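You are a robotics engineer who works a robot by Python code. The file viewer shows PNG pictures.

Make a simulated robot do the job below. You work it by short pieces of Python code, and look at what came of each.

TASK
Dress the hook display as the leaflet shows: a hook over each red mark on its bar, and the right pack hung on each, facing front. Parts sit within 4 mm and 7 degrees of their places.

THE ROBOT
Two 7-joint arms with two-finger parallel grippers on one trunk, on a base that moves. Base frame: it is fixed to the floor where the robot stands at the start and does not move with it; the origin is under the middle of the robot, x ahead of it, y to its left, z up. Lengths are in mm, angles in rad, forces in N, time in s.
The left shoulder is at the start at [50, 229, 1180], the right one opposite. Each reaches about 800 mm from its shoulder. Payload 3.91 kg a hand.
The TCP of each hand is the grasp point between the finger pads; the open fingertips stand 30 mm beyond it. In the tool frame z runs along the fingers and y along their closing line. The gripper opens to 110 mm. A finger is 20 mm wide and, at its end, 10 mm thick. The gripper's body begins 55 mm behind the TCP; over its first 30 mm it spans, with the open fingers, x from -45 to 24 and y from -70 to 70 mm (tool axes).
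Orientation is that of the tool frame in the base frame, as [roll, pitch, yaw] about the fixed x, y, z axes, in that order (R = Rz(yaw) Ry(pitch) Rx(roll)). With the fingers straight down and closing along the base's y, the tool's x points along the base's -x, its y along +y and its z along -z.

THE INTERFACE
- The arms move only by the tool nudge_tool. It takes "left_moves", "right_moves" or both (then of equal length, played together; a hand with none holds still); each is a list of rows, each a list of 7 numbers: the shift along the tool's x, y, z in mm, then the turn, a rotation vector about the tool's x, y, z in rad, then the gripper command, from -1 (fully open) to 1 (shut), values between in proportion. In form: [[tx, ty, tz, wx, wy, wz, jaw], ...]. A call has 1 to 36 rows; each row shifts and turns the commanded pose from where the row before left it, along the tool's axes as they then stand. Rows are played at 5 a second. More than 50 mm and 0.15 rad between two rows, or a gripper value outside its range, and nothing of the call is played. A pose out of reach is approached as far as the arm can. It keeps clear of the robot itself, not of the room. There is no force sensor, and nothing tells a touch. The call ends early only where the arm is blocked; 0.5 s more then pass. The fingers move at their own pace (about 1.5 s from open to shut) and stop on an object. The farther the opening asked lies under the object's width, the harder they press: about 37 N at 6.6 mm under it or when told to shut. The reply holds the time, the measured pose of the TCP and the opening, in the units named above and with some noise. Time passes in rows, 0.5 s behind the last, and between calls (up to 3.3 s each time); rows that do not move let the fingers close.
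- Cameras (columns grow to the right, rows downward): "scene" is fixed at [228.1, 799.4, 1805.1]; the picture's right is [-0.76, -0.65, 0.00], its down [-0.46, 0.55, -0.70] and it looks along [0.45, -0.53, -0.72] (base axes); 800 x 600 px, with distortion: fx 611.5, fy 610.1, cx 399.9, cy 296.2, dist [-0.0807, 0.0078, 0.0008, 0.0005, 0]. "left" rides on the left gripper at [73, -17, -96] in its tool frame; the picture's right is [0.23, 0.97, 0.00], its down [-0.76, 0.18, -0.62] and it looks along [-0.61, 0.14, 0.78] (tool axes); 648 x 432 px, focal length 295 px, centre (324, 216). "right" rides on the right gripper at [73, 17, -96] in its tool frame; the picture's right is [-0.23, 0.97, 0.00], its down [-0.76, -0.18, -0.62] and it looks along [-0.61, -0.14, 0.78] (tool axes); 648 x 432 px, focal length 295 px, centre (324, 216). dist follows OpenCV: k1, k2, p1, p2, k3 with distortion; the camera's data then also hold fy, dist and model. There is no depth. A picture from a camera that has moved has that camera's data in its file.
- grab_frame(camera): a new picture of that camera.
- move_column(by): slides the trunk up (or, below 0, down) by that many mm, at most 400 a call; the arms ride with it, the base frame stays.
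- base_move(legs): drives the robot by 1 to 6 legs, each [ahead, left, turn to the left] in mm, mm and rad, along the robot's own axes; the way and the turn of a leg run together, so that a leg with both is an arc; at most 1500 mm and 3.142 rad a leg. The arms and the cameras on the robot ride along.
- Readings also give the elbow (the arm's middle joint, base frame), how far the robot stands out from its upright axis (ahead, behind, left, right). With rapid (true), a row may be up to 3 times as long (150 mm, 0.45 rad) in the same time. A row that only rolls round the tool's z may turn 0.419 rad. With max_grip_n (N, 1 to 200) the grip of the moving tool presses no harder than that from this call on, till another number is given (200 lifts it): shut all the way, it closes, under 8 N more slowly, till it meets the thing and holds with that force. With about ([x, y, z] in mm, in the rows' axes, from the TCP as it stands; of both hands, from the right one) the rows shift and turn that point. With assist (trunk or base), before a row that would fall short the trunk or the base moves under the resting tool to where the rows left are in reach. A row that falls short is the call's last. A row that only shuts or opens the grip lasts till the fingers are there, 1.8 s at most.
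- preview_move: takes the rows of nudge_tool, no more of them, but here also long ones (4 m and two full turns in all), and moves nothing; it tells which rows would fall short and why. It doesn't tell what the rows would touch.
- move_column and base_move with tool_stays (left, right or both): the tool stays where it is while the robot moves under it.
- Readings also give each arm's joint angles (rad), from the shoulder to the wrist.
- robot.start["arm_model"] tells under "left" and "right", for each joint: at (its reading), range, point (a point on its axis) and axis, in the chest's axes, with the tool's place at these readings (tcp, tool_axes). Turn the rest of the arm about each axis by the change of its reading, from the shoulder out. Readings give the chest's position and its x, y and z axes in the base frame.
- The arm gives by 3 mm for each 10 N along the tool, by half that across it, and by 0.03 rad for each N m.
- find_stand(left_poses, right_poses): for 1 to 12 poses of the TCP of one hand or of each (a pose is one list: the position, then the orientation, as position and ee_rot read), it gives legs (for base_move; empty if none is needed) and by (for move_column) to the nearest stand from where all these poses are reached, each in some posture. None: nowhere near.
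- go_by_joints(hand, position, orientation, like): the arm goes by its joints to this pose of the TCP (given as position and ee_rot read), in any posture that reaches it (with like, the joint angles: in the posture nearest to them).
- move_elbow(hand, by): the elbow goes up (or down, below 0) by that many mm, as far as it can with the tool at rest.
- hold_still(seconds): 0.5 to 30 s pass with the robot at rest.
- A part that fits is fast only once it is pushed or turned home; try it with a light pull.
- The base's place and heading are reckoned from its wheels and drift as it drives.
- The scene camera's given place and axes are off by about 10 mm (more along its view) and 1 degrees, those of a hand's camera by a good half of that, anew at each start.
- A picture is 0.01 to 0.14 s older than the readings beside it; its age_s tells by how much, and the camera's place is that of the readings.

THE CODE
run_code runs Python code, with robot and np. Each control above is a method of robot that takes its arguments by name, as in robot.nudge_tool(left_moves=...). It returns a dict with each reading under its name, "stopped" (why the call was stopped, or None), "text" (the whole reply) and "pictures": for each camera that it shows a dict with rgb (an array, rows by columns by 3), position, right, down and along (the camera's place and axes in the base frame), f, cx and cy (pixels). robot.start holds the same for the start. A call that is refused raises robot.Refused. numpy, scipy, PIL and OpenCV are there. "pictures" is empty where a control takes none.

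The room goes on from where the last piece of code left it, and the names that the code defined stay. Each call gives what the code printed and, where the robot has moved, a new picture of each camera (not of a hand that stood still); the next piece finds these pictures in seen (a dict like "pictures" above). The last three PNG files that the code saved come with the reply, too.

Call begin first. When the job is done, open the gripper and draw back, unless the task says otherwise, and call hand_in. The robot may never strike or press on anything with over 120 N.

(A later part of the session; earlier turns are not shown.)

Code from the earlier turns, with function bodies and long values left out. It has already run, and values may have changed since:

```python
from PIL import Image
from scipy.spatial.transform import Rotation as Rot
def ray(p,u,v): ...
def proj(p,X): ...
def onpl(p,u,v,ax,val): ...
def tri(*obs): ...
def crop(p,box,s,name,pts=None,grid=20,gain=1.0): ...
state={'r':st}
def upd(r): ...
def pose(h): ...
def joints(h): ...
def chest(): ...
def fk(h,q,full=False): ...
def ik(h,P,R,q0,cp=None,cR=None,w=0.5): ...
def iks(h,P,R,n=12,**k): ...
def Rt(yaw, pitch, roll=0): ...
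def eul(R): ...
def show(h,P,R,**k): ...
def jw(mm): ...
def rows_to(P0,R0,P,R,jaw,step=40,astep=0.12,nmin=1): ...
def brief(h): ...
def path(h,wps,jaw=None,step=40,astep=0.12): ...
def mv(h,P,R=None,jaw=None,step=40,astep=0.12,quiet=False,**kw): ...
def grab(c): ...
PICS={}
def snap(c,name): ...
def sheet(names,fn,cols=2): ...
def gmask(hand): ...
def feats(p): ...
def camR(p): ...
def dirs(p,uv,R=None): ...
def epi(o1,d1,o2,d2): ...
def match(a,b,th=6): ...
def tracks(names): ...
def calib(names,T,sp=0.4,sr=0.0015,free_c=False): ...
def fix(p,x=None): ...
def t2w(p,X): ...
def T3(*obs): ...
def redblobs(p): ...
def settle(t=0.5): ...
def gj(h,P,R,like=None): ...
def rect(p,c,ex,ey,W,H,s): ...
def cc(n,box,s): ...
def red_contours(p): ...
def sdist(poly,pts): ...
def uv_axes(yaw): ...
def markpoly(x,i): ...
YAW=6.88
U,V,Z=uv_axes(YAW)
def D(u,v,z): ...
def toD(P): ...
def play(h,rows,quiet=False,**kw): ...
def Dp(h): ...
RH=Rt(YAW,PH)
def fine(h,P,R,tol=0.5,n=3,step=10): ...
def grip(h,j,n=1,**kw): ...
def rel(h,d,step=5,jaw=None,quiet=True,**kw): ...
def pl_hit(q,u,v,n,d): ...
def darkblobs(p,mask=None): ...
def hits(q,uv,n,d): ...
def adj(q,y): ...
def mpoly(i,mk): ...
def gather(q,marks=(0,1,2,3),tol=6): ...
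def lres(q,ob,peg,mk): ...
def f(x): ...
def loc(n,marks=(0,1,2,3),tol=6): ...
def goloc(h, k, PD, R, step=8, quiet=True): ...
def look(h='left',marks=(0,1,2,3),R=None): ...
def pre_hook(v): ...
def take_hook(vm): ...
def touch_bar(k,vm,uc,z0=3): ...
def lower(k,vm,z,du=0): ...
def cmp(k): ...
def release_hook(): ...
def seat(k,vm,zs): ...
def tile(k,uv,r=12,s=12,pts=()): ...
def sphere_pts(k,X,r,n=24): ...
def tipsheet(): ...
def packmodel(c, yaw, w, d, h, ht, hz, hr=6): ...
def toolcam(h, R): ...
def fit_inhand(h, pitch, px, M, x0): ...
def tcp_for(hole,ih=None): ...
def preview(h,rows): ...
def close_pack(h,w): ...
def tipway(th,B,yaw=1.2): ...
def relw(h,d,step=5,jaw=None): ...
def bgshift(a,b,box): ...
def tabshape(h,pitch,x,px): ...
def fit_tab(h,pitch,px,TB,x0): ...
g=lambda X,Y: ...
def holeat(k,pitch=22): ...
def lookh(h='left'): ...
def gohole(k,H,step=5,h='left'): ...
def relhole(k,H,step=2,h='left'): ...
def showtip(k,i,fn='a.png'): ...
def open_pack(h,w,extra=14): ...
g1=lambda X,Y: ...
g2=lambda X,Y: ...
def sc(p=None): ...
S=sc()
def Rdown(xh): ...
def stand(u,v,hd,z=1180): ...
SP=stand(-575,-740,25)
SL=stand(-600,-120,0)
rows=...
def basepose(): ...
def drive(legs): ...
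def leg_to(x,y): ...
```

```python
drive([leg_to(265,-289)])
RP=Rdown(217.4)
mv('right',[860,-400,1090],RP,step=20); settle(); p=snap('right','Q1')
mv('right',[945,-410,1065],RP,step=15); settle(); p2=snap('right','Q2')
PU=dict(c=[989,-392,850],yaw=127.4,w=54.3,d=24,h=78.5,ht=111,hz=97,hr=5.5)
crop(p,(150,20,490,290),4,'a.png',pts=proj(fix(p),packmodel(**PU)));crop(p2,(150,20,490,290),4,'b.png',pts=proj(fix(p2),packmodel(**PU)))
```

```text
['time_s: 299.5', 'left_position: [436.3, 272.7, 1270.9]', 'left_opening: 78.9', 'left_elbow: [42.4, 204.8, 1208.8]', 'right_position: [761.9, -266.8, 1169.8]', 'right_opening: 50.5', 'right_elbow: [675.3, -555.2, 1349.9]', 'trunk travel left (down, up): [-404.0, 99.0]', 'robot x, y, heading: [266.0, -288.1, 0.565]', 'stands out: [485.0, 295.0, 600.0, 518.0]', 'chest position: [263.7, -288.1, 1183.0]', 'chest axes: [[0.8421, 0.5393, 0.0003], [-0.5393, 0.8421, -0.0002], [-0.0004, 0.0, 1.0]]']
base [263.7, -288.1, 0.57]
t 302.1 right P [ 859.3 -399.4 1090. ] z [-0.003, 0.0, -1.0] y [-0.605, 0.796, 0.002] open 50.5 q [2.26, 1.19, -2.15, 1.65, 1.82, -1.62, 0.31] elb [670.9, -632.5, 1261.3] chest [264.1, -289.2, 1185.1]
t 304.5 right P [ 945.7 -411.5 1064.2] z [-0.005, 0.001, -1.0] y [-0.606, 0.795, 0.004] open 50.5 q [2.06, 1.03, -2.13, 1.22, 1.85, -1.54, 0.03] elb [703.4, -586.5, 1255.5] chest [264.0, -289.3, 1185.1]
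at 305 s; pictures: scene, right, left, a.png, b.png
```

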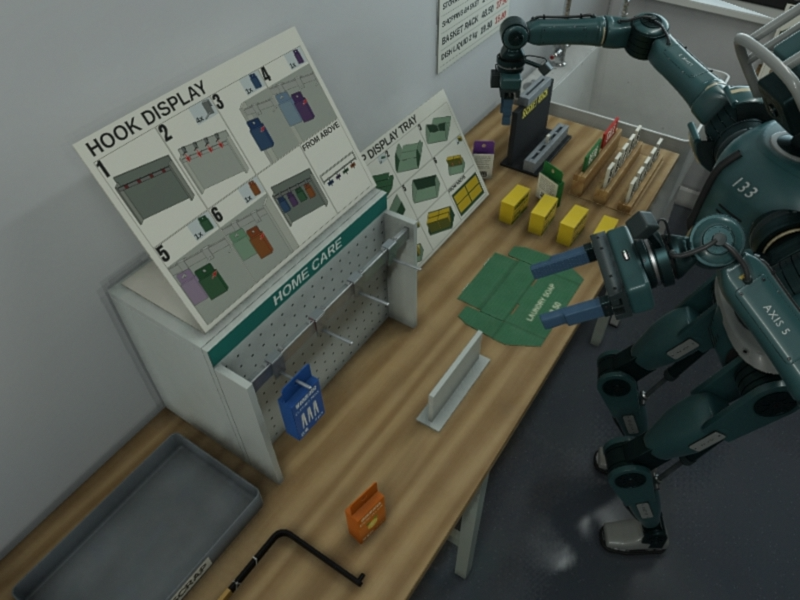

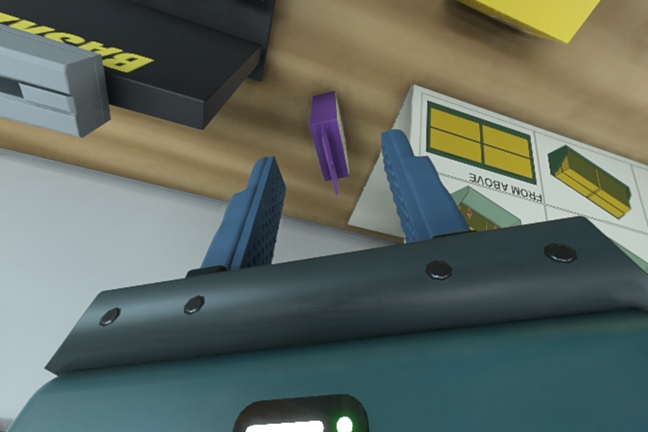

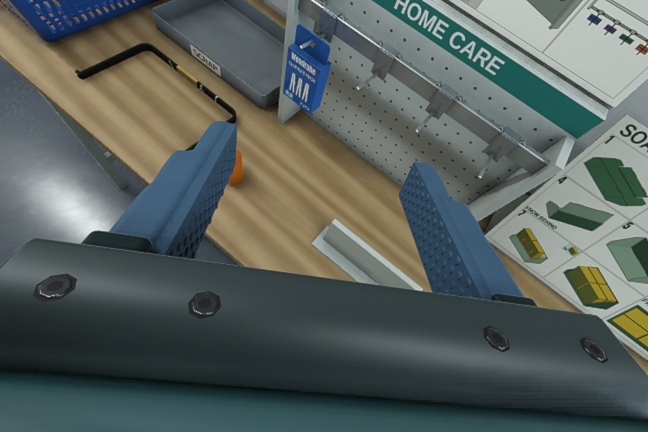

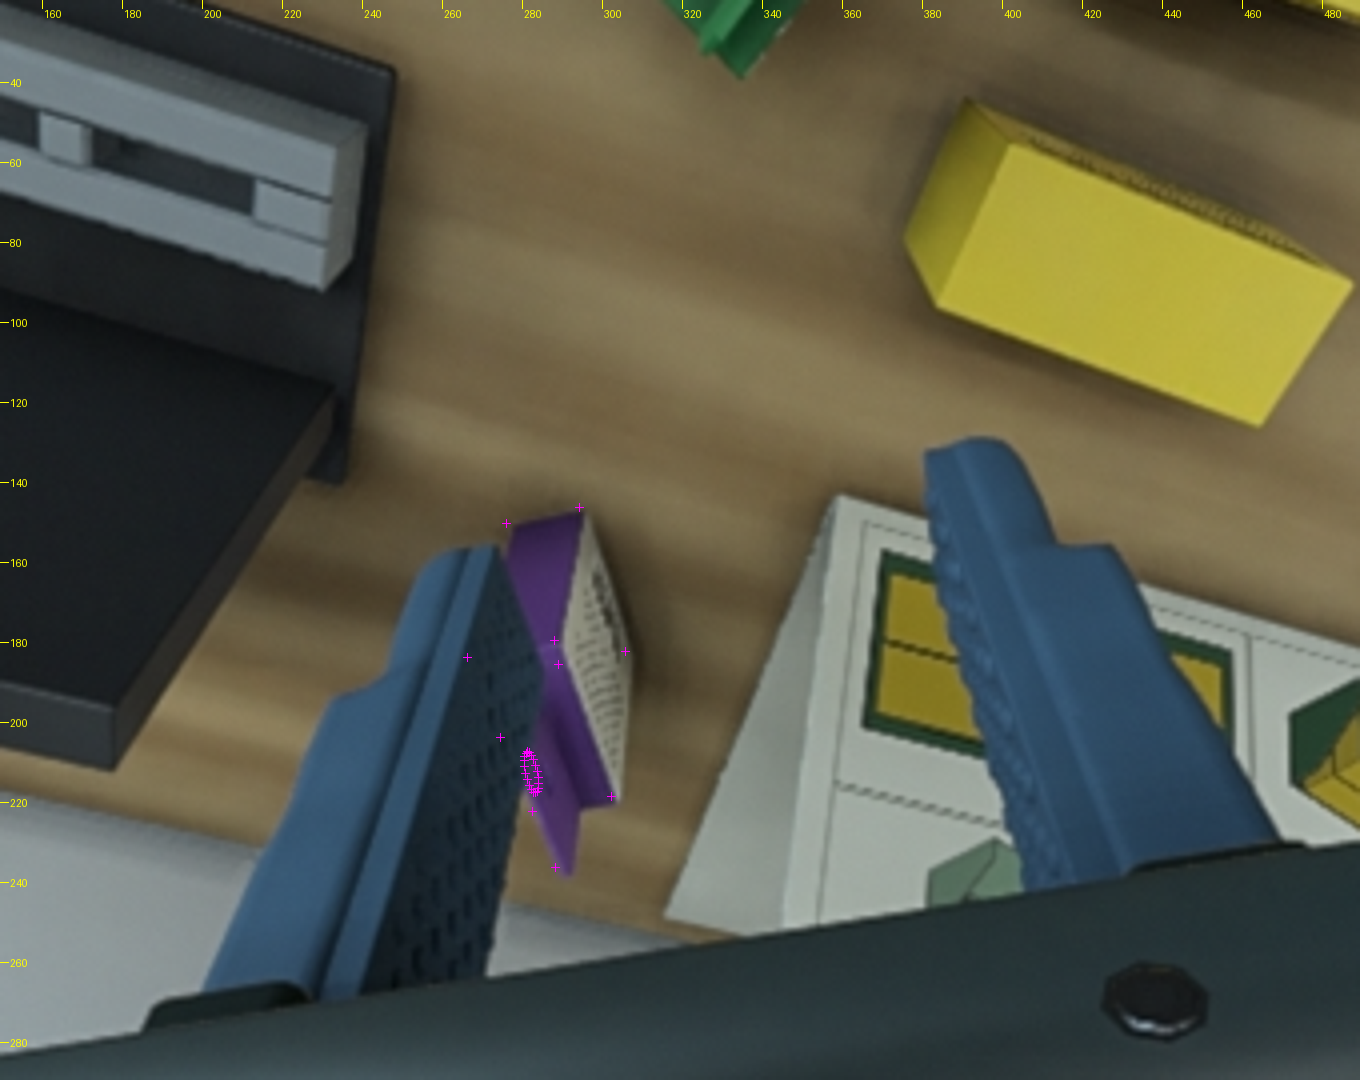

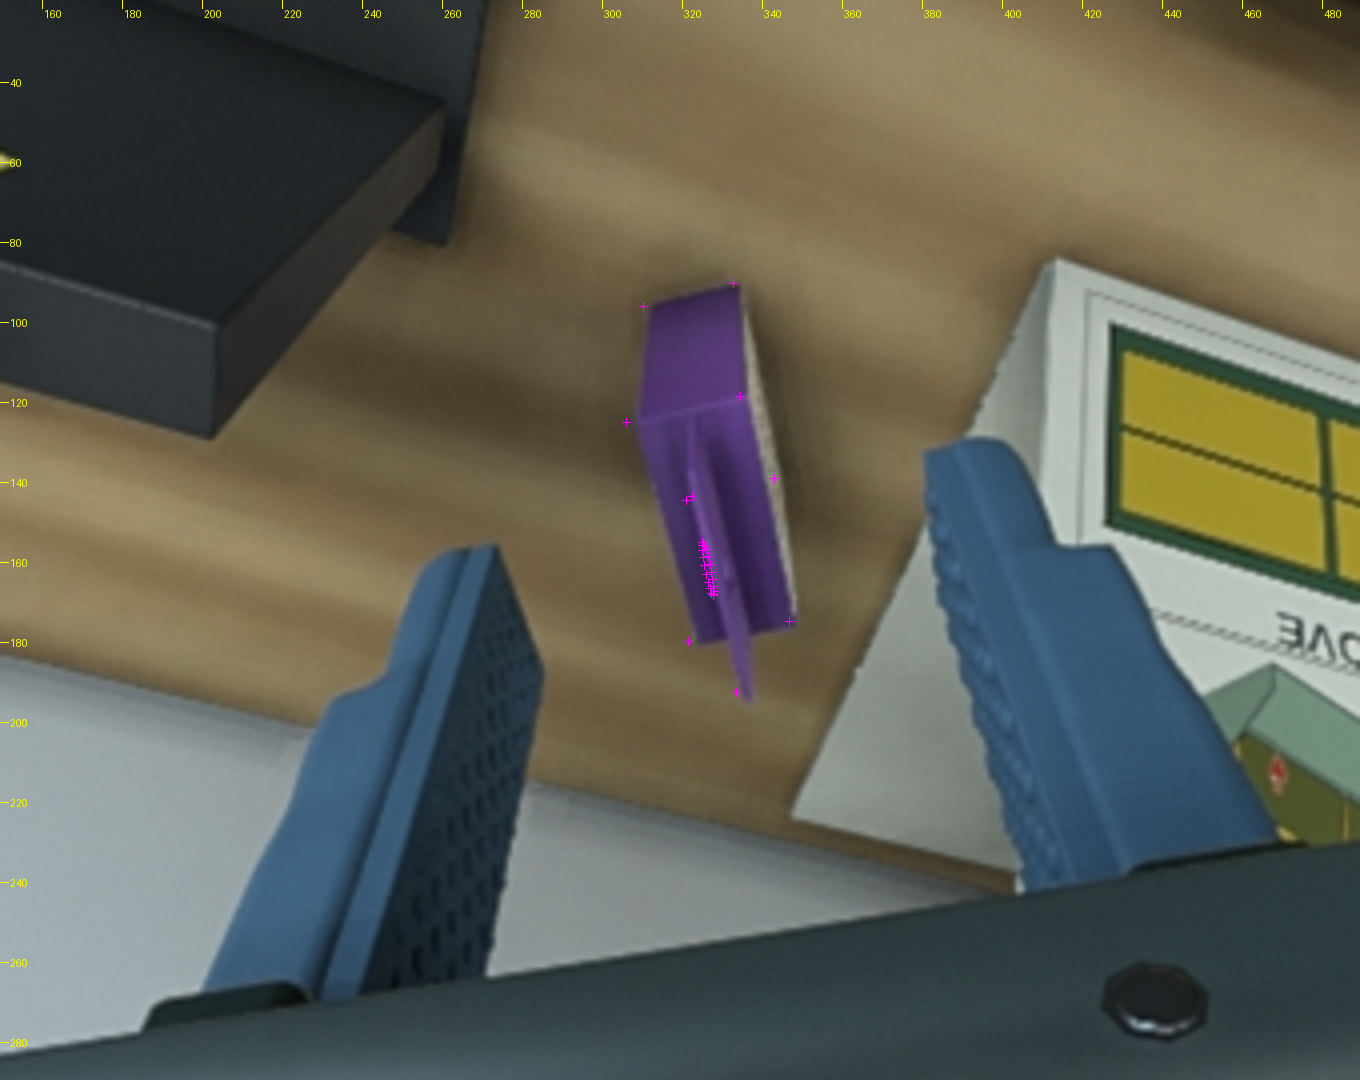

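```python
a=cc('Q1',(150,20),4);b=cc('Q2',(150,20),4)
C=np.array([onpl(fix('Q2'),*b(*pt)[1:],2,928.5) for pt in ((638,421),(748,397),(797,626),(698,645))]);print(C,C.mean(0))
ax=(C[2]+C[3]-C[0]-C[1])/2;print(np.linalg.norm(ax),np.degrees(np.arctan2(ax[1],ax[0])))
print('pur top',T3(a(565,643),b(748,397)),T3(a(620,803),b(797,626)))
sg=[T3(a(116,707),b(216,326)),T3(a(114,771),b(212,439))];print('sign',sg)
lf=T3(a(838,494),b(1056,258));print('leaflet BR',lf,'prop back',T3(a(663,916),b(790,818)))
cP=C.mean(0);wP=ax/np.linalg.norm(ax);nP=np.array([-wP[1],wP[0],0])
for sh in (0,6,10):
    g0=cP-wP*sh
    print(sh,'sign in tool (x,y)',[(round(-(s_[0]-g0)@wP),round((s_[0]-g0)@nP)) for s_ in sg],'leaflet',[(z,round(-(X-g0)@wP),round((X-g0)@nP)) for z in (997,1030,1060,1113) for X in [lf[0]+(np.array([1073.2,-313.5,1113.6])-lf[0])*(z-852)/(1113.6-852)]])
```

```text
[[ 973.5 -416.1  928.5]
 [ 959.6 -397.5  928.5]
 [1003.7 -363.7  928.5]
 [1017.9 -382.6  928.5]] [ 988.7 -390.   928.5]
55.55772610312538 37.18961500824049
pur top (array([ 960. , -396.7,  927.9]), array([0.7, 0.7])) (array([1003.5, -363.5,  929.3]), array([0.5, 0.5]))
sign [(array([ 948.2, -476.6, 1020.3]), array([0.3, 0.3])), (array([ 962.1, -474.5, 1021.6]), array([0.1, 0.1]))]
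leaflet BR (array([ 920.6, -329.4,  856.1]), array([0.2, 0.2])) prop back (array([1112.5, -305.9,  852.5]), array([0., 0.]))
0 sign in tool (x,y) [(85, -45), (72, -51)] leaflet [(997, -55, 45), (1030, -72, 35), (1060, -87, 26), (1113, -113, 10)]
6 sign in tool (x,y) [(79, -45), (66, -51)] leaflet [(997, -61, 45), (1030, -78, 35), (1060, -93, 26), (1113, -119, 10)]
10 sign in tool (x,y) [(75, -45), (62, -51)] leaflet [(997, -65, 45), (1030, -82, 35), (1060, -97, 26), (1113, -123, 10)]
at 305 s; pictures: none, as the robot has not moved
```

```python
RP=Rdown(217.2);G=cP-wP*9
mv('right',[G[0],G[1],1050],RP,step=10,quiet=True)
mv('right',[G[0],G[1],995],RP,step=10); p=snap('right','Q3')
PU.update(c=[cP[0],cP[1],850],yaw=127.2,w=55,d=23.5)
crop(p,(150,20,490,290),4,'a.png',pts=proj(fix(p),packmodel(**PU)))
```

```text
t 307.9 right P [ 983.2 -396.4  995.2] z [0.005, -0.003, -1.0] y [-0.603, 0.798, -0.006] open 50.5 q [1.83, 0.92, -2.08, 1.01, 1.86, -1.41, -0.05] elb [725.9, -547.6, 1229.0] chest [264.2, -289.2, 1185.1]
at 308 s; pictures: scene, right, a.png
```

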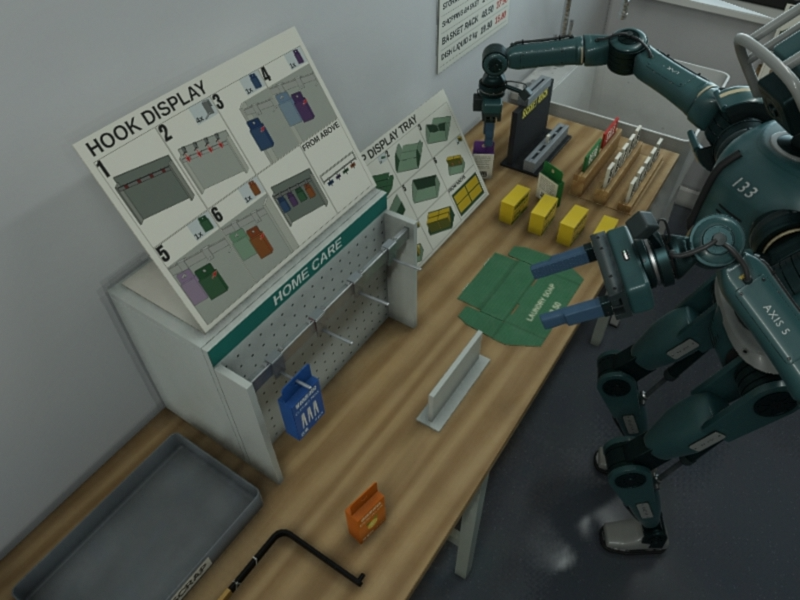

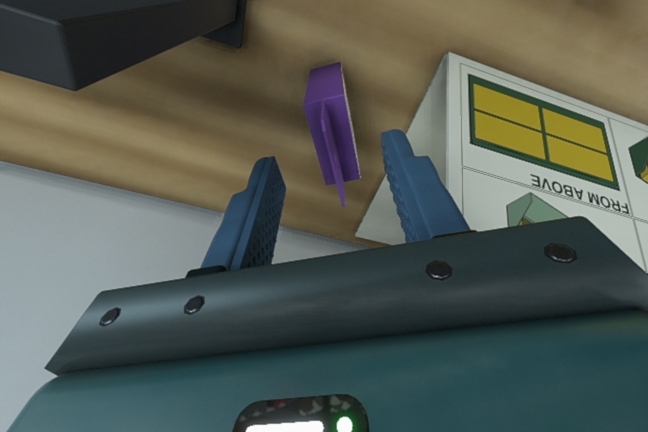

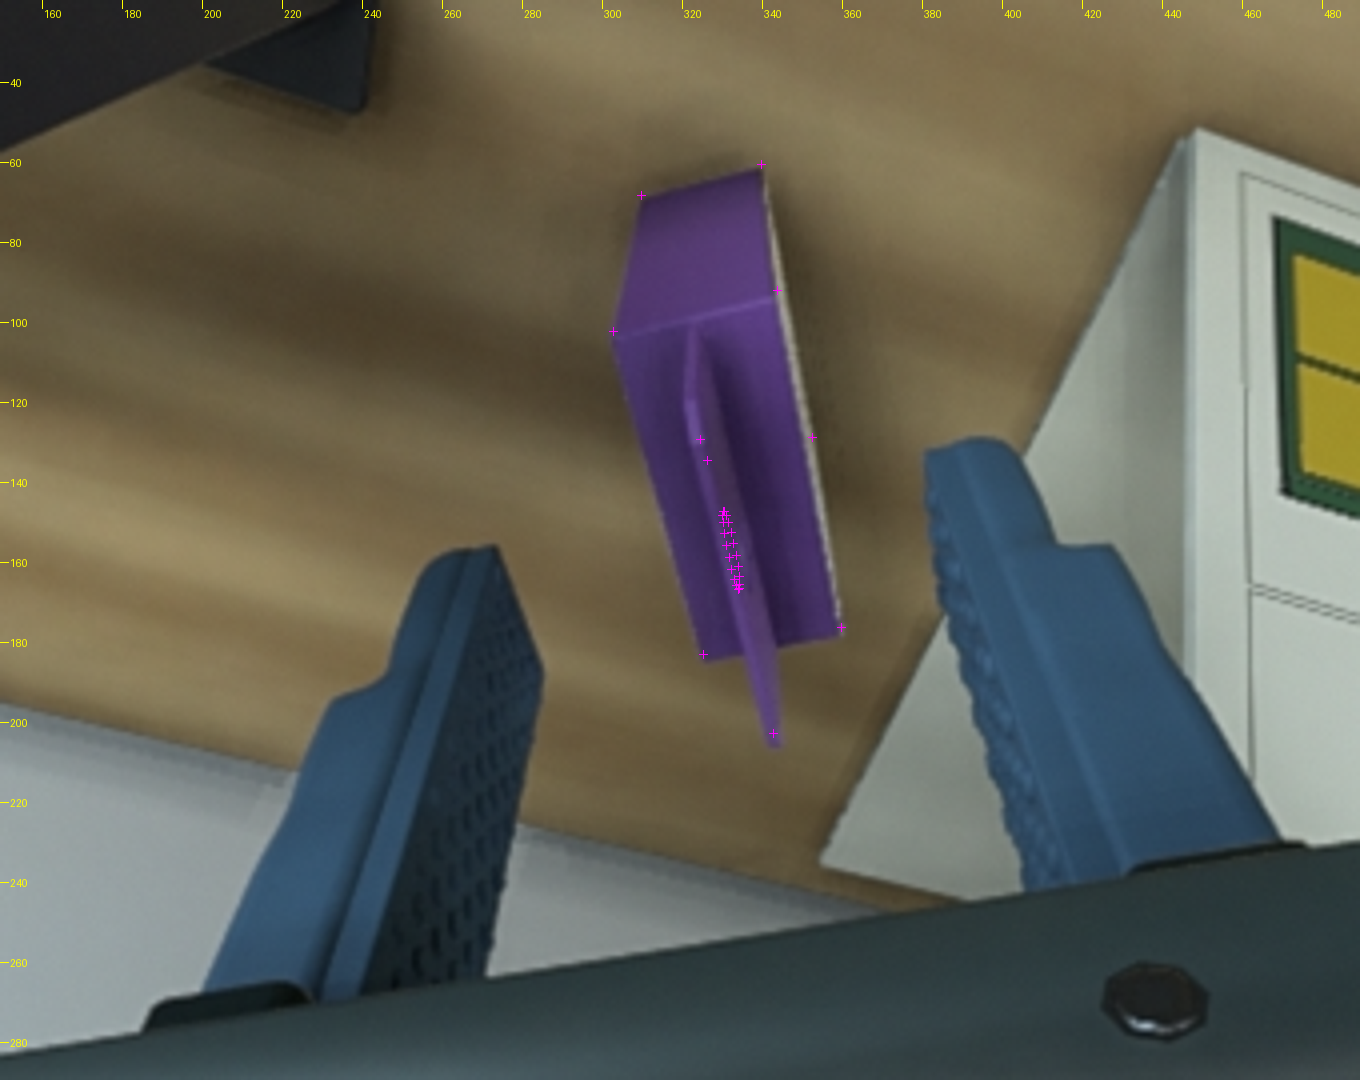

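```python
mv('right',[G[0],G[1],939],RP,step=7); p=snap('right','Q4')
crop(p,(200,10,460,270),5,'a.png',pts=proj(fix(p),packmodel(**PU)))
```

```text
t 310.1 right P [ 978.4 -393.4  939.6] z [0.001, 0.003, -1.0] y [-0.603, 0.798, 0.002] open 50.5 q [1.74, 0.9, -2.12, 1.0, 1.9, -1.29, -0.06] elb [728.7, -539.8, 1208.4] chest [266.0, -289.3, 1180.1]
at 310 s; pictures: scene, right, a.png
```

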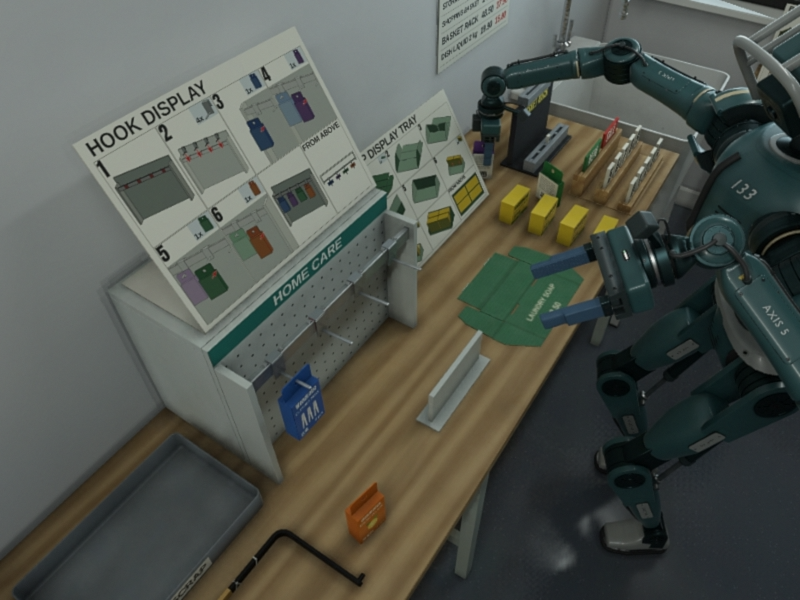

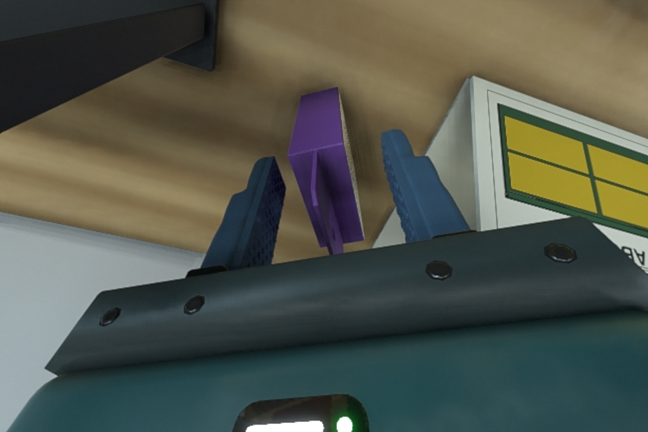

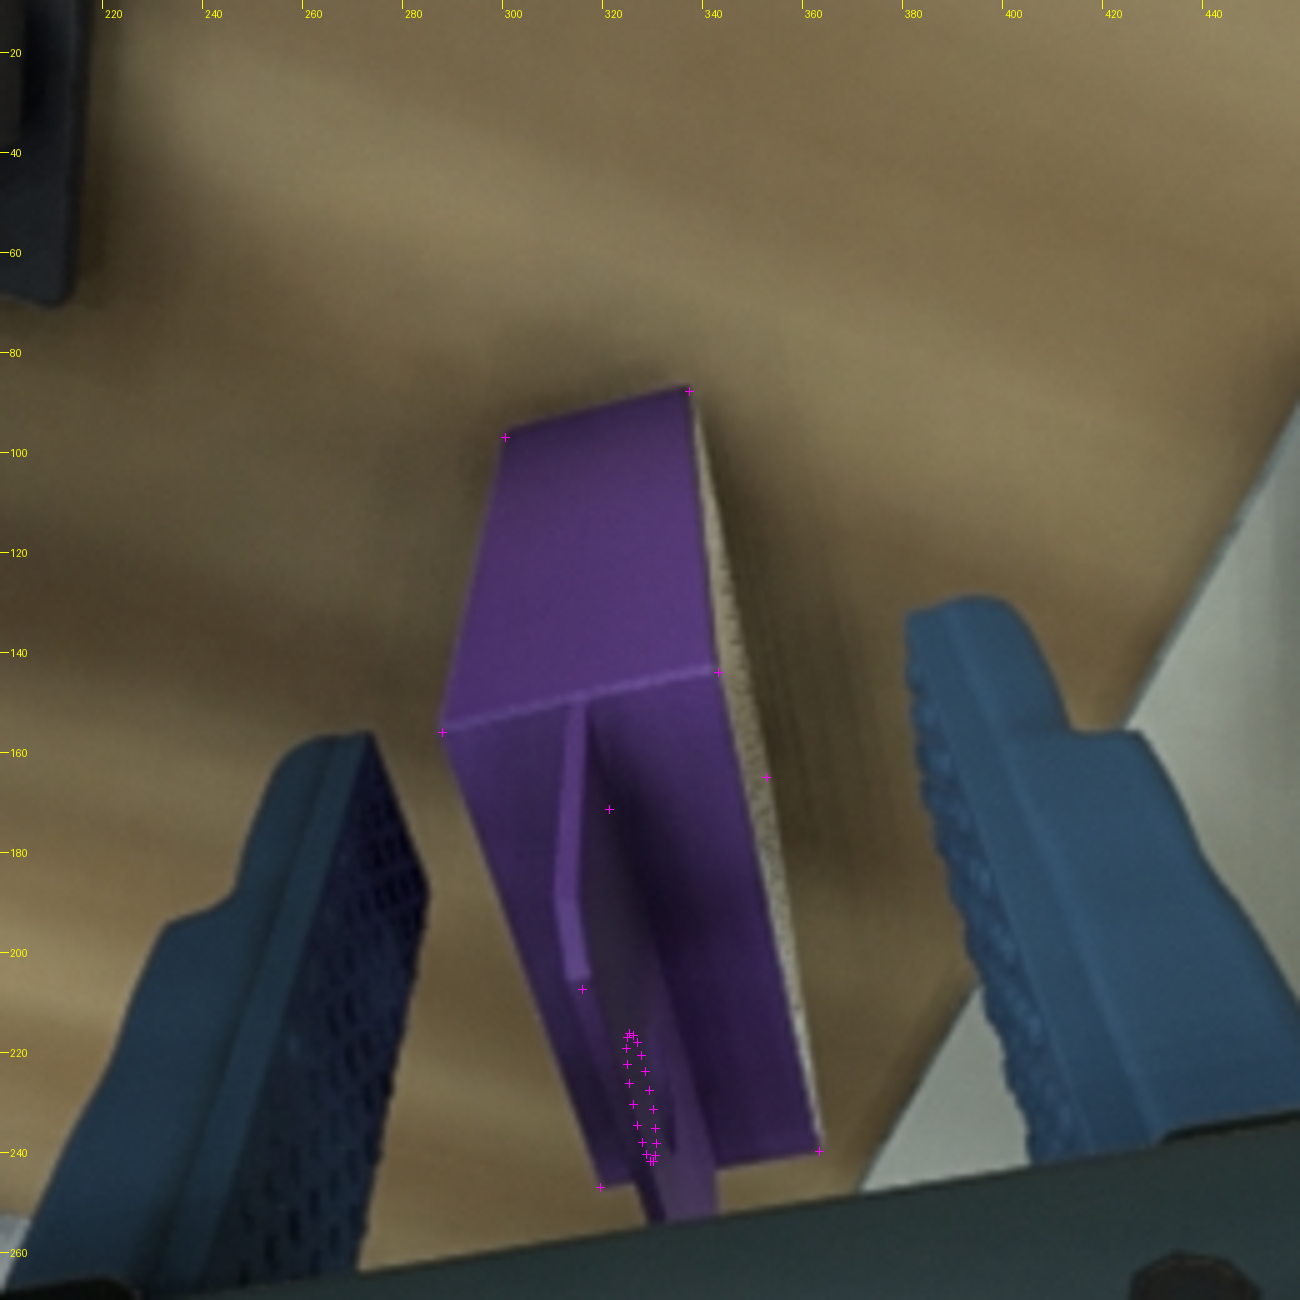

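```python
def pack_in_tool(h,px,ztool):
    q=toolcam(h,np.eye(3));X=hits(q,np.array(px,float),np.array([0,0,1.]),ztool);return X
b=lambda X,Y:cc('',(200,10),5)(X,Y)[1:]
print(pack_in_tool('right',[b(442,728),b(718,668),b(821,1150),b(601,1188)],11))
relw('right',(-nP*2.8).round(2).tolist(),step=1.5); p=snap('right','Q5')
print(bgshift(PICS['Q4'],p,(285,80,350,170)))
crop(p,(200,10,460,270),5,'a.png',pts=proj(fix(p),packmodel(**PU)))
```

```text
[[ 17.  -14.7  11. ]
 [ 17.1   8.9  11. ]
 [-38.2   9.1  11. ]
 [-38.5 -14.6  11. ]]
relw [1.69, -2.23, -0.0] -> [ 981.6 -396.6  938.3] open 50.5 q7 -0.068
[6.35, -1.36]
at 311 s; pictures: scene, a.png
```

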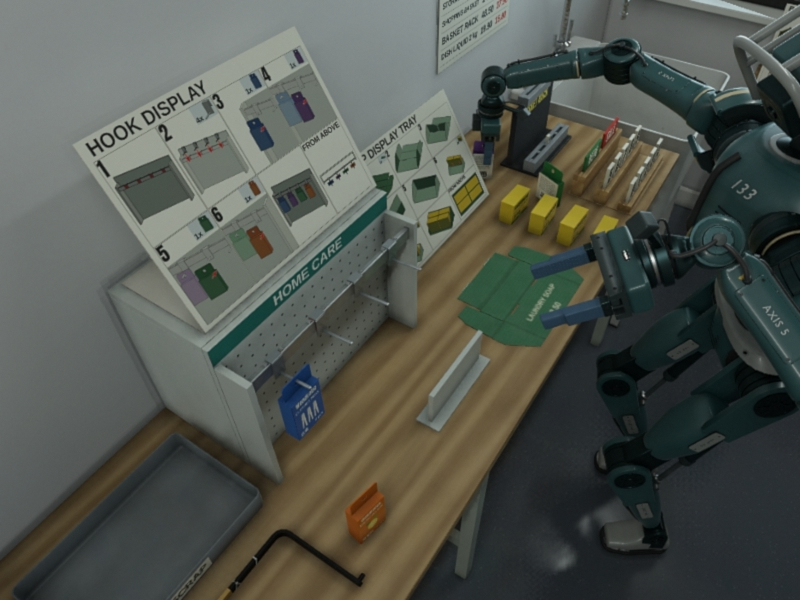

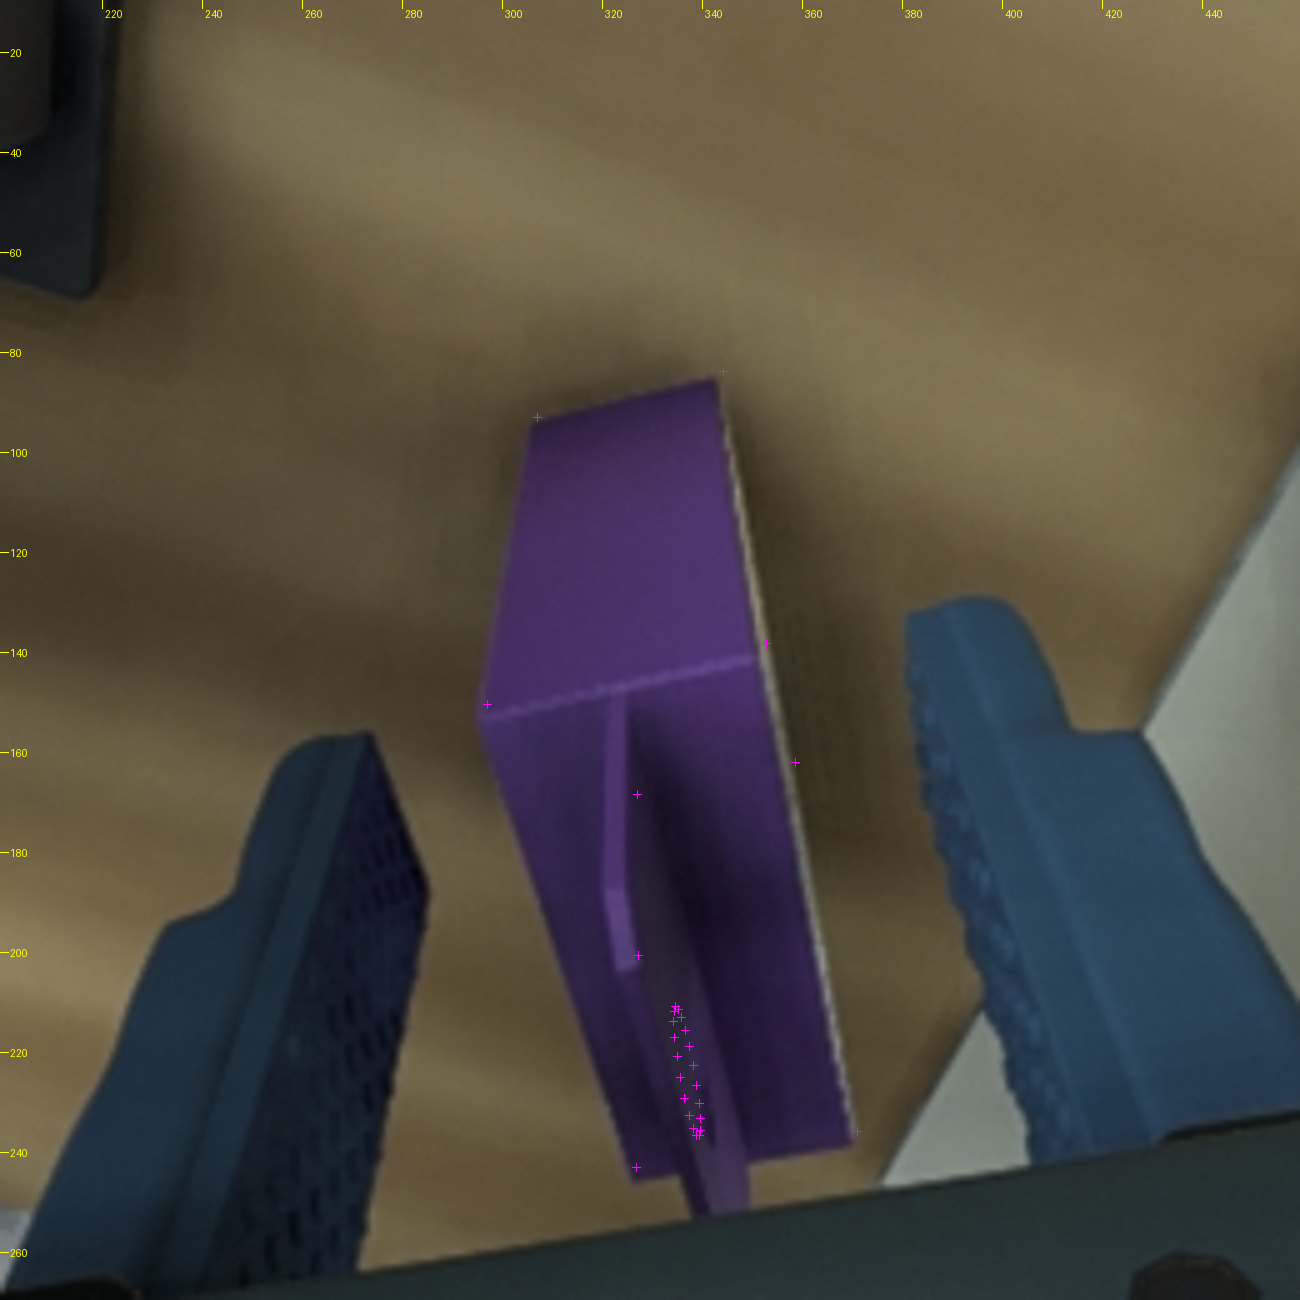

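```python
close_pack('right',23.5); snap('right','Q6'); ZG=pose('right')[0][2]
relw('right',[0,0,12],step=3); settle(1.5); snap('right','Q7')
ims=[np.array(crop(PICS[n],(250,60,430,270),4,'a.png',grid=20)) for n in('Q6','Q7')]
Image.fromarray(np.hstack(ims)).save('a.png')
```

```text
t 313.3 right P [ 981.6 -396.5  938.1] z [0.001, 0.003, -1.0] y [-0.603, 0.798, 0.002] open 22.2 q [1.74, 0.9, -2.12, 0.99, 1.9, -1.29, -0.07] elb [728.1, -539.7, 1203.0] chest [266.0, -289.3, 1180.1]
relw [0, 0, 12] -> [ 981.4 -396.7  951.5] open 22.2 q7 -0.065
at 316 s; pictures: scene, right, a.png
```

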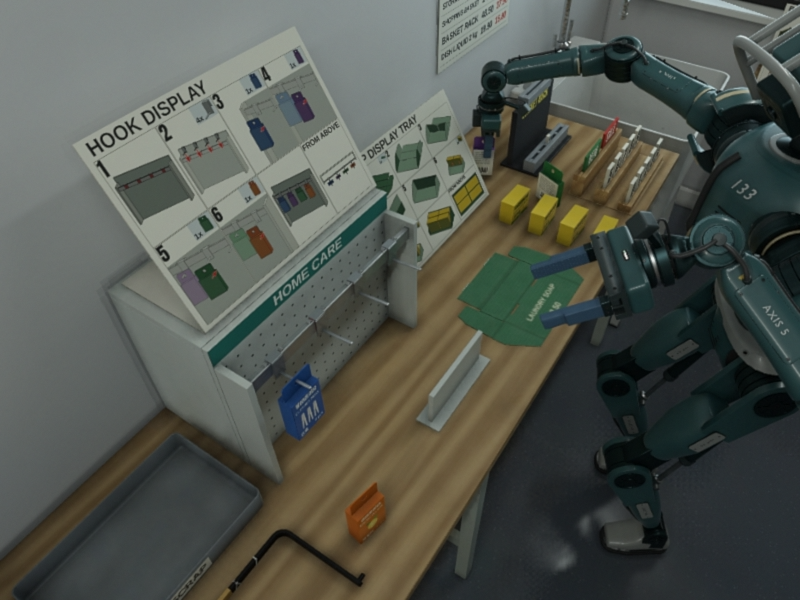

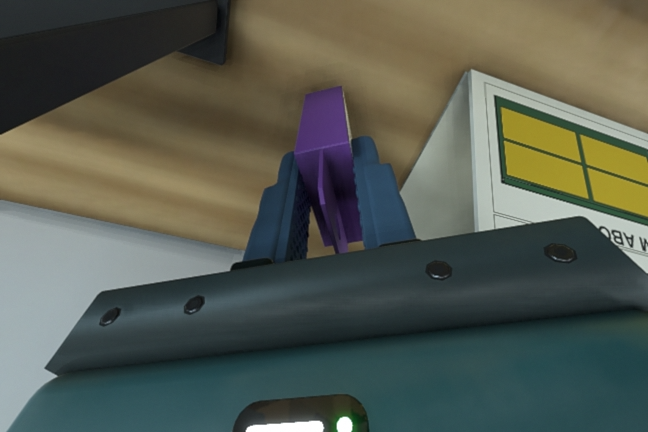

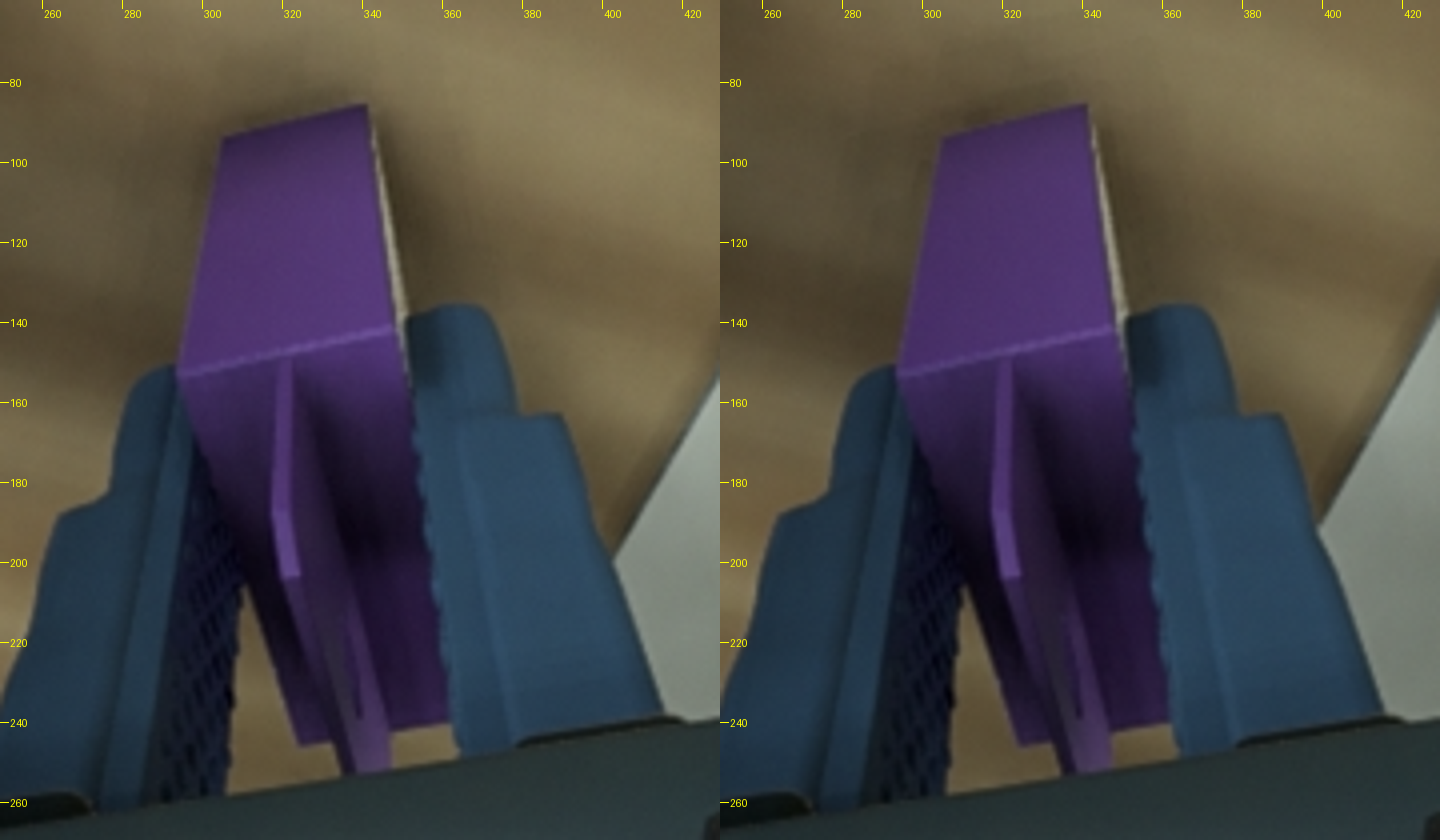

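```python
relw('right',[0,0,85],step=10)
play('right',path('right',[([900,-365,1045],RP),([790,-220,1050],RP)],step=14))
def body(x,y,z):
    bx,by,h=basepose();return np.array([bx+x*np.cos(h)-y*np.sin(h),by+x*np.sin(h)+y*np.cos(h),z])
hd=np.degrees(basepose()[2])
rows=path('right',[([760,-120,1050],Rdown(170)),(body(547,17,1050),Rdown(hd+90))],step=14,astep=0.09);preview('right',rows);print(len(rows))
```

```text
relw [0, 0, 85] -> [ 981.8 -397.4 1036. ] open 22.2 q7 -0.065
t 322.8 right P [ 789.8 -219.8 1052. ] z [0.003, 0.001, -1.0] y [-0.603, 0.798, -0.001] open 22.2 q [2.04, 0.77, -2.04, 1.7, 1.89, -1.41, 0.75] elb [717.1, -510.1, 1284.7] chest [266.3, -289.0, 1184.2]
every row is in reach
21
at 323 s; pictures: scene, right
```

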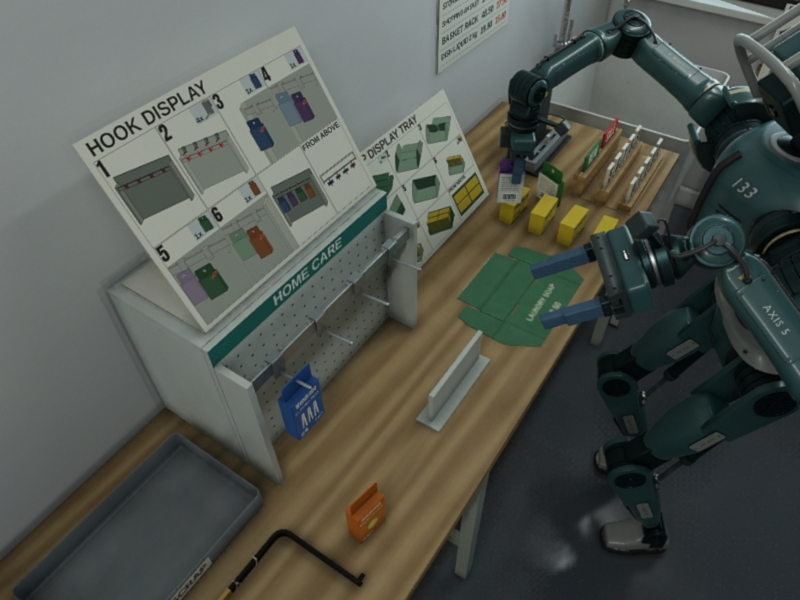

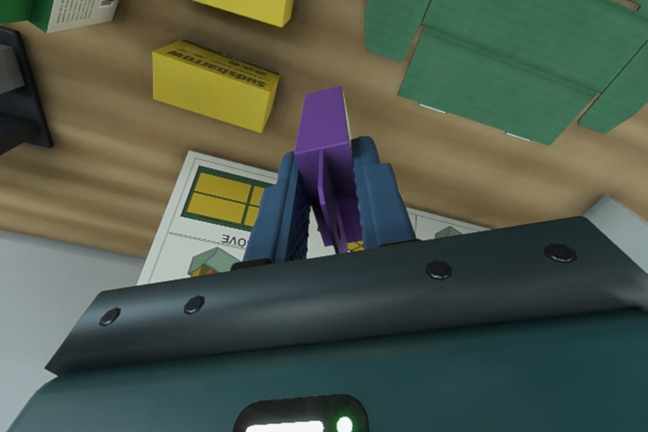

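```python
play('right',rows)
bx,by,h=basepose()
drive([leg_to(bx-110*U[0],by-110*U[1]),[0,0,np.radians(YAW)-h]]); print(state['r']['right_opening'])
if state['r']['right_opening']>20: drive([leg_to(39,329)])
p=snap('right','Q8')
```

```text
t 327.5 right P [ 715.7   19.6 1048.6] z [-0.002, 0.002, -1.0] y [0.843, 0.537, -0.001] open 22.2 q [1.94, -0.04, -2.09, 0.98, 2.18, -1.37, 2.43] elb [658.1, -270.8, 1280.2] chest [266.3, -289.1, 1184.1]
['time_s: 330.1', 'left_position: [554.6, 129.4, 1269.3]', 'left_opening: 78.9', 'left_elbow: [166.2, 240.3, 1208.0]', 'right_position: [696.5, -219.3, 1048.8]', 'right_opening: 22.2', 'right_elbow: [519.4, -457.0, 1284.0]', 'trunk travel left (down, up): [-404.0, 99.0]', 'robot x, y, heading: [155.9, -301.7, 0.121]', 'stands out: [604.0, 295.0, 600.0, 295.0]', 'chest position: [154.6, -301.8, 1184.0]', 'chest axes: [[0.9927, 0.121, -0.0001], [-0.121, 0.9927, -0.0004], [0.0, 0.0004, 1.0]]']
base [154.6, -301.8, 0.121]
22.2
['time_s: 336.3', 'left_position: [437.9, 766.9, 1269.4]', 'left_opening: 78.9', 'left_elbow: [51.4, 878.2, 1211.6]', 'right_position: [581.5, 418.2, 1048.8]', 'right_opening: 22.2', 'right_elbow: [404.0, 182.2, 1284.4]', 'trunk travel left (down, up): [-404.0, 99.0]', 'robot x, y, heading: [36.7, 334.9, 0.122]', 'stands out: [604.0, 295.0, 599.0, 295.0]', 'chest position: [40.3, 335.1, 1183.8]', 'chest axes: [[0.9923, 0.1242, -0.0001], [-0.1242, 0.9923, 0.0003], [0.0001, -0.0003, 1.0]]']
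base [40.3, 335.1, 0.125]
at 336 s; pictures: scene, right, left
```

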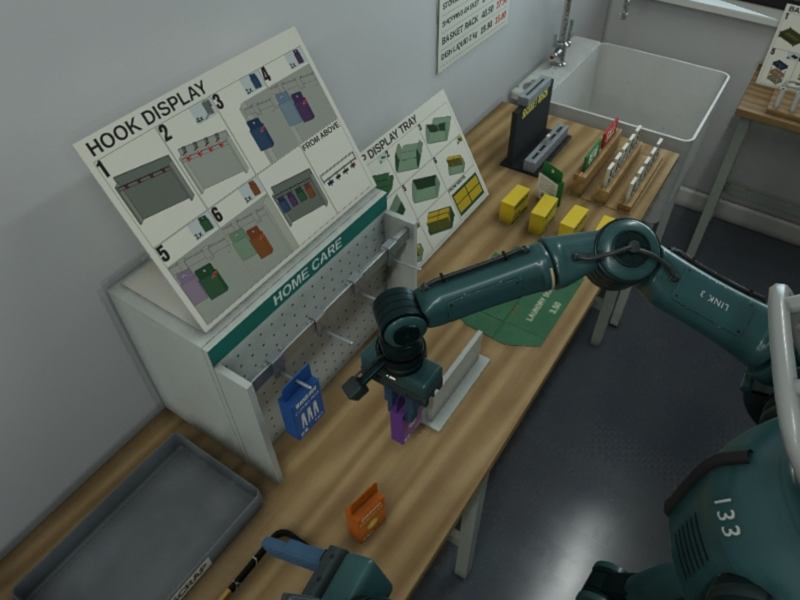

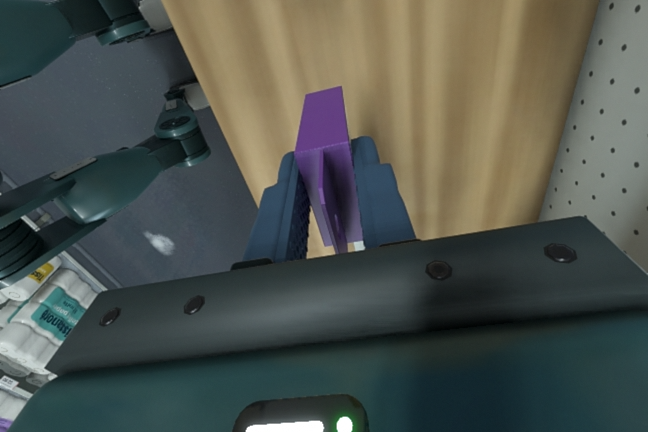

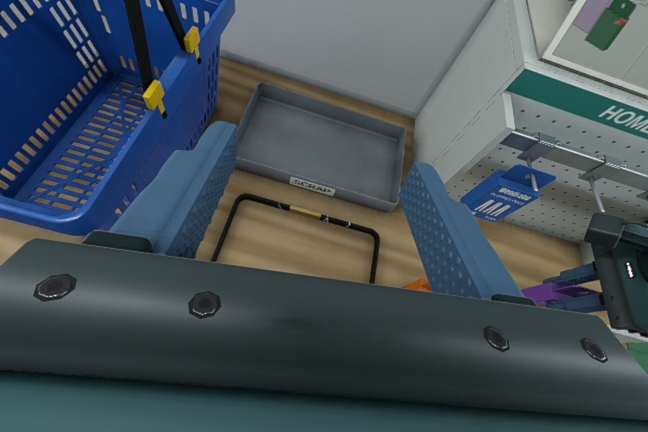

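```python
S=sc();P,R=pose('right');print(proj(S,[P+R@np.array([17,-11.7,88]),P+R@np.array([-38,-11.7,88])]))
def setdown(h,zg,box):
    P,R=pose(h);mv(h,[P[0],P[1],zg+20],Rdown(np.degrees(np.arctan2(R[1,0],R[0,0]))),step=12)
    relw(h,[0,0,zg+3.5-pose(h)[0][2]],step=3);prev=grab(h)
    for i in range(6):
        z0=pose(h)[0][2];relw(h,[0,0,-1.5],step=1);cur=grab(h);s_=bgshift(prev,cur,box);print('  bg',s_);prev=cur
        if pose(h)[0][2]>z0-0.45 and z0<zg+2: break
    return cur
cur=setdown('right',ZG,(130,20,230,160))
crop(cur,(200,10,460,270),4,'a.png')
```

```text
[[402.9 444.4]
 [421.2 419.9]]
t 338.2 right P [581.7 419.4 957.4] z [0.006, -0.0, -1.0] y [0.992, 0.125, 0.006] open 22.2 q [1.78, -0.06, -2.15, 0.99, 2.1, -1.22, 2.46] elb [415.3, 188.7, 1241.3] chest [39.3, 334.9, 1186.7]
relw [0, 0, np.float64(-15.799999999999955)] -> [580.2 419.9 943.8] open 22.2 q7 2.464
relw [0, 0, -1.5] -> [580.2 419.3 941.1] open 22.2 q7 2.466
  bg [-0.03, 0.8]
relw [0, 0, -1.5] -> [581.5 420.  939.5] open 22.2 q7 2.464
  bg [-2.02, 0.49]
relw [0, 0, -1.5] -> [580.3 419.3 939.1] open 22.2 q7 2.464
  bg [-0.65, -0.14]
at 342 s; pictures: scene, right, a.png
```

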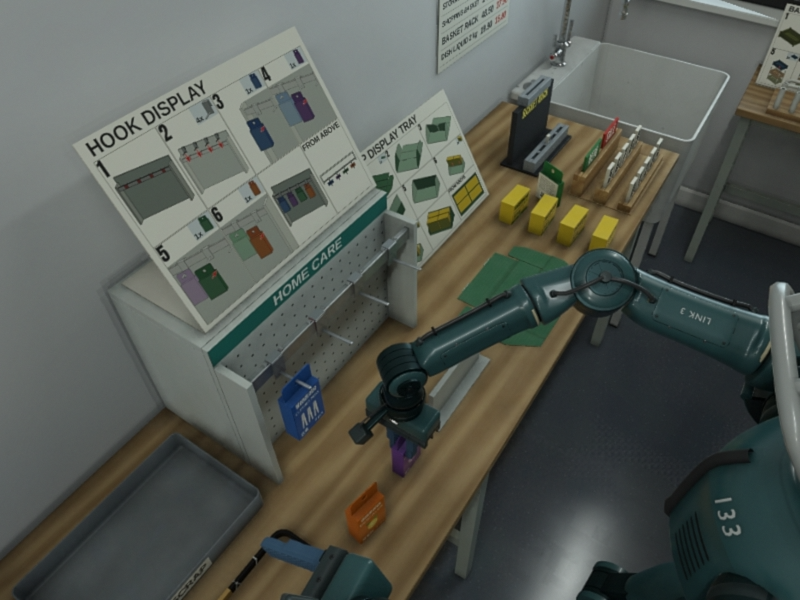

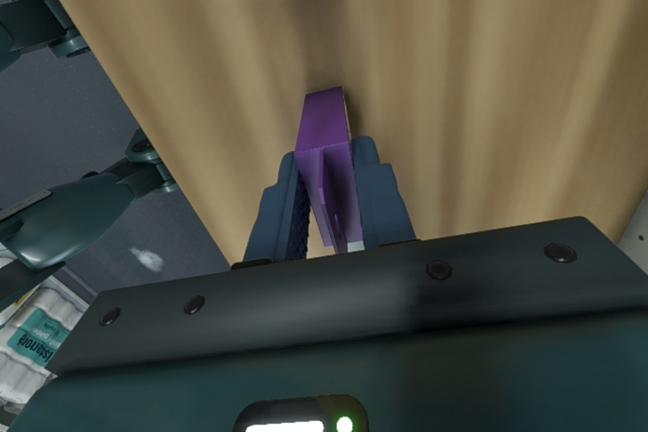

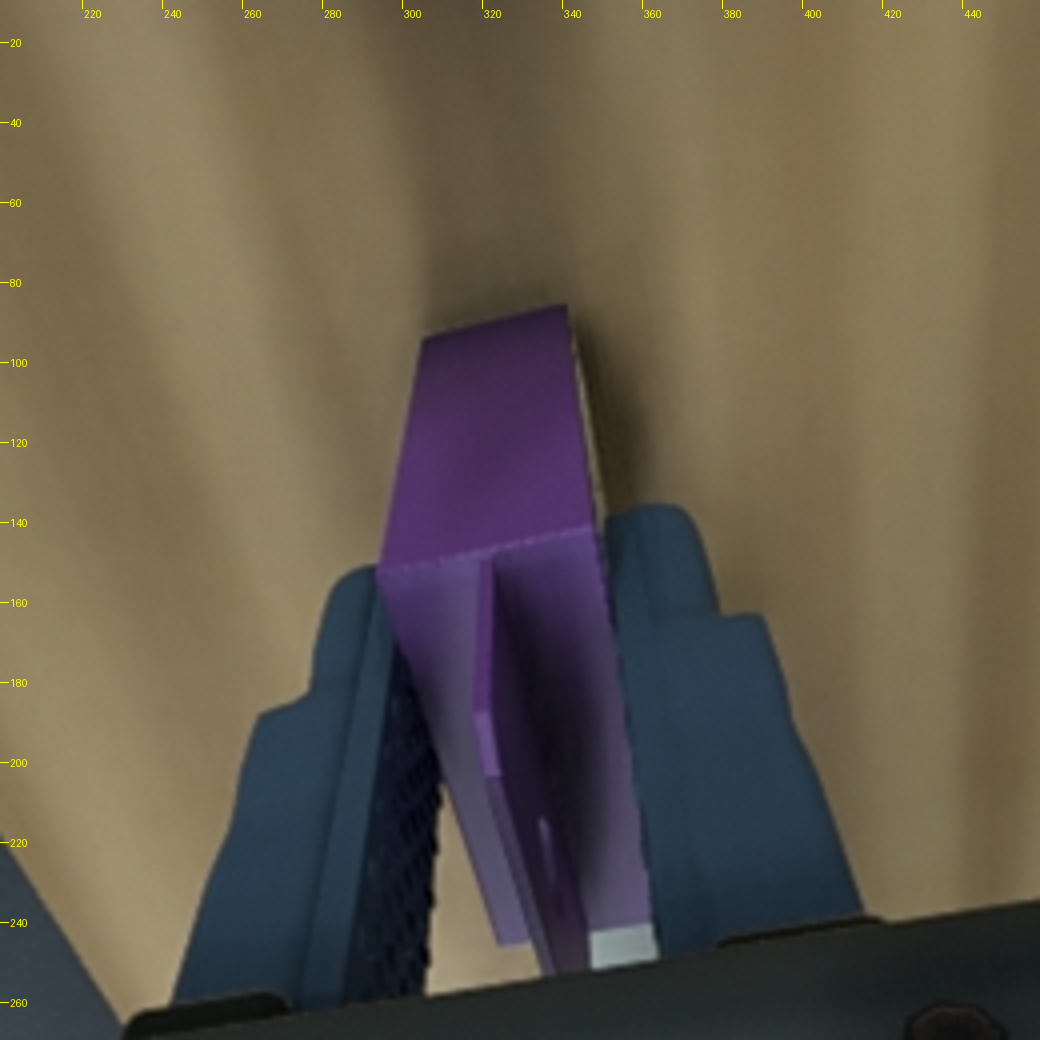

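```python
z0=pose('right')[0][2];relw('right',[0,0,-1.2],step=1);c2=grab('right');print(bgshift(cur,c2,(130,20,230,160)))
if pose('right')[0][2]>z0-0.6:
    open_pack('right',23.5,extra=24); settle(); snap('right','Q9')
    relw('right',[0,0,30],step=6); relw('right',[0,0,90],step=15); snap('right','Q10')
    sheet(['Q9','Q10'],'a.png')
```

```text
relw [0, 0, -1.2] -> [580.3 419.3 939.1] open 22.2 q7 2.463
[-0.06, -0.0]
relw [0, 0, 30] -> [580.2 418.6 967.9] open 47.2 q7 2.463
relw [0, 0, 90] -> [ 581.3  419.3 1057.9] open 47.2 q7 2.436
at 349 s; pictures: scene, right, a.png
```

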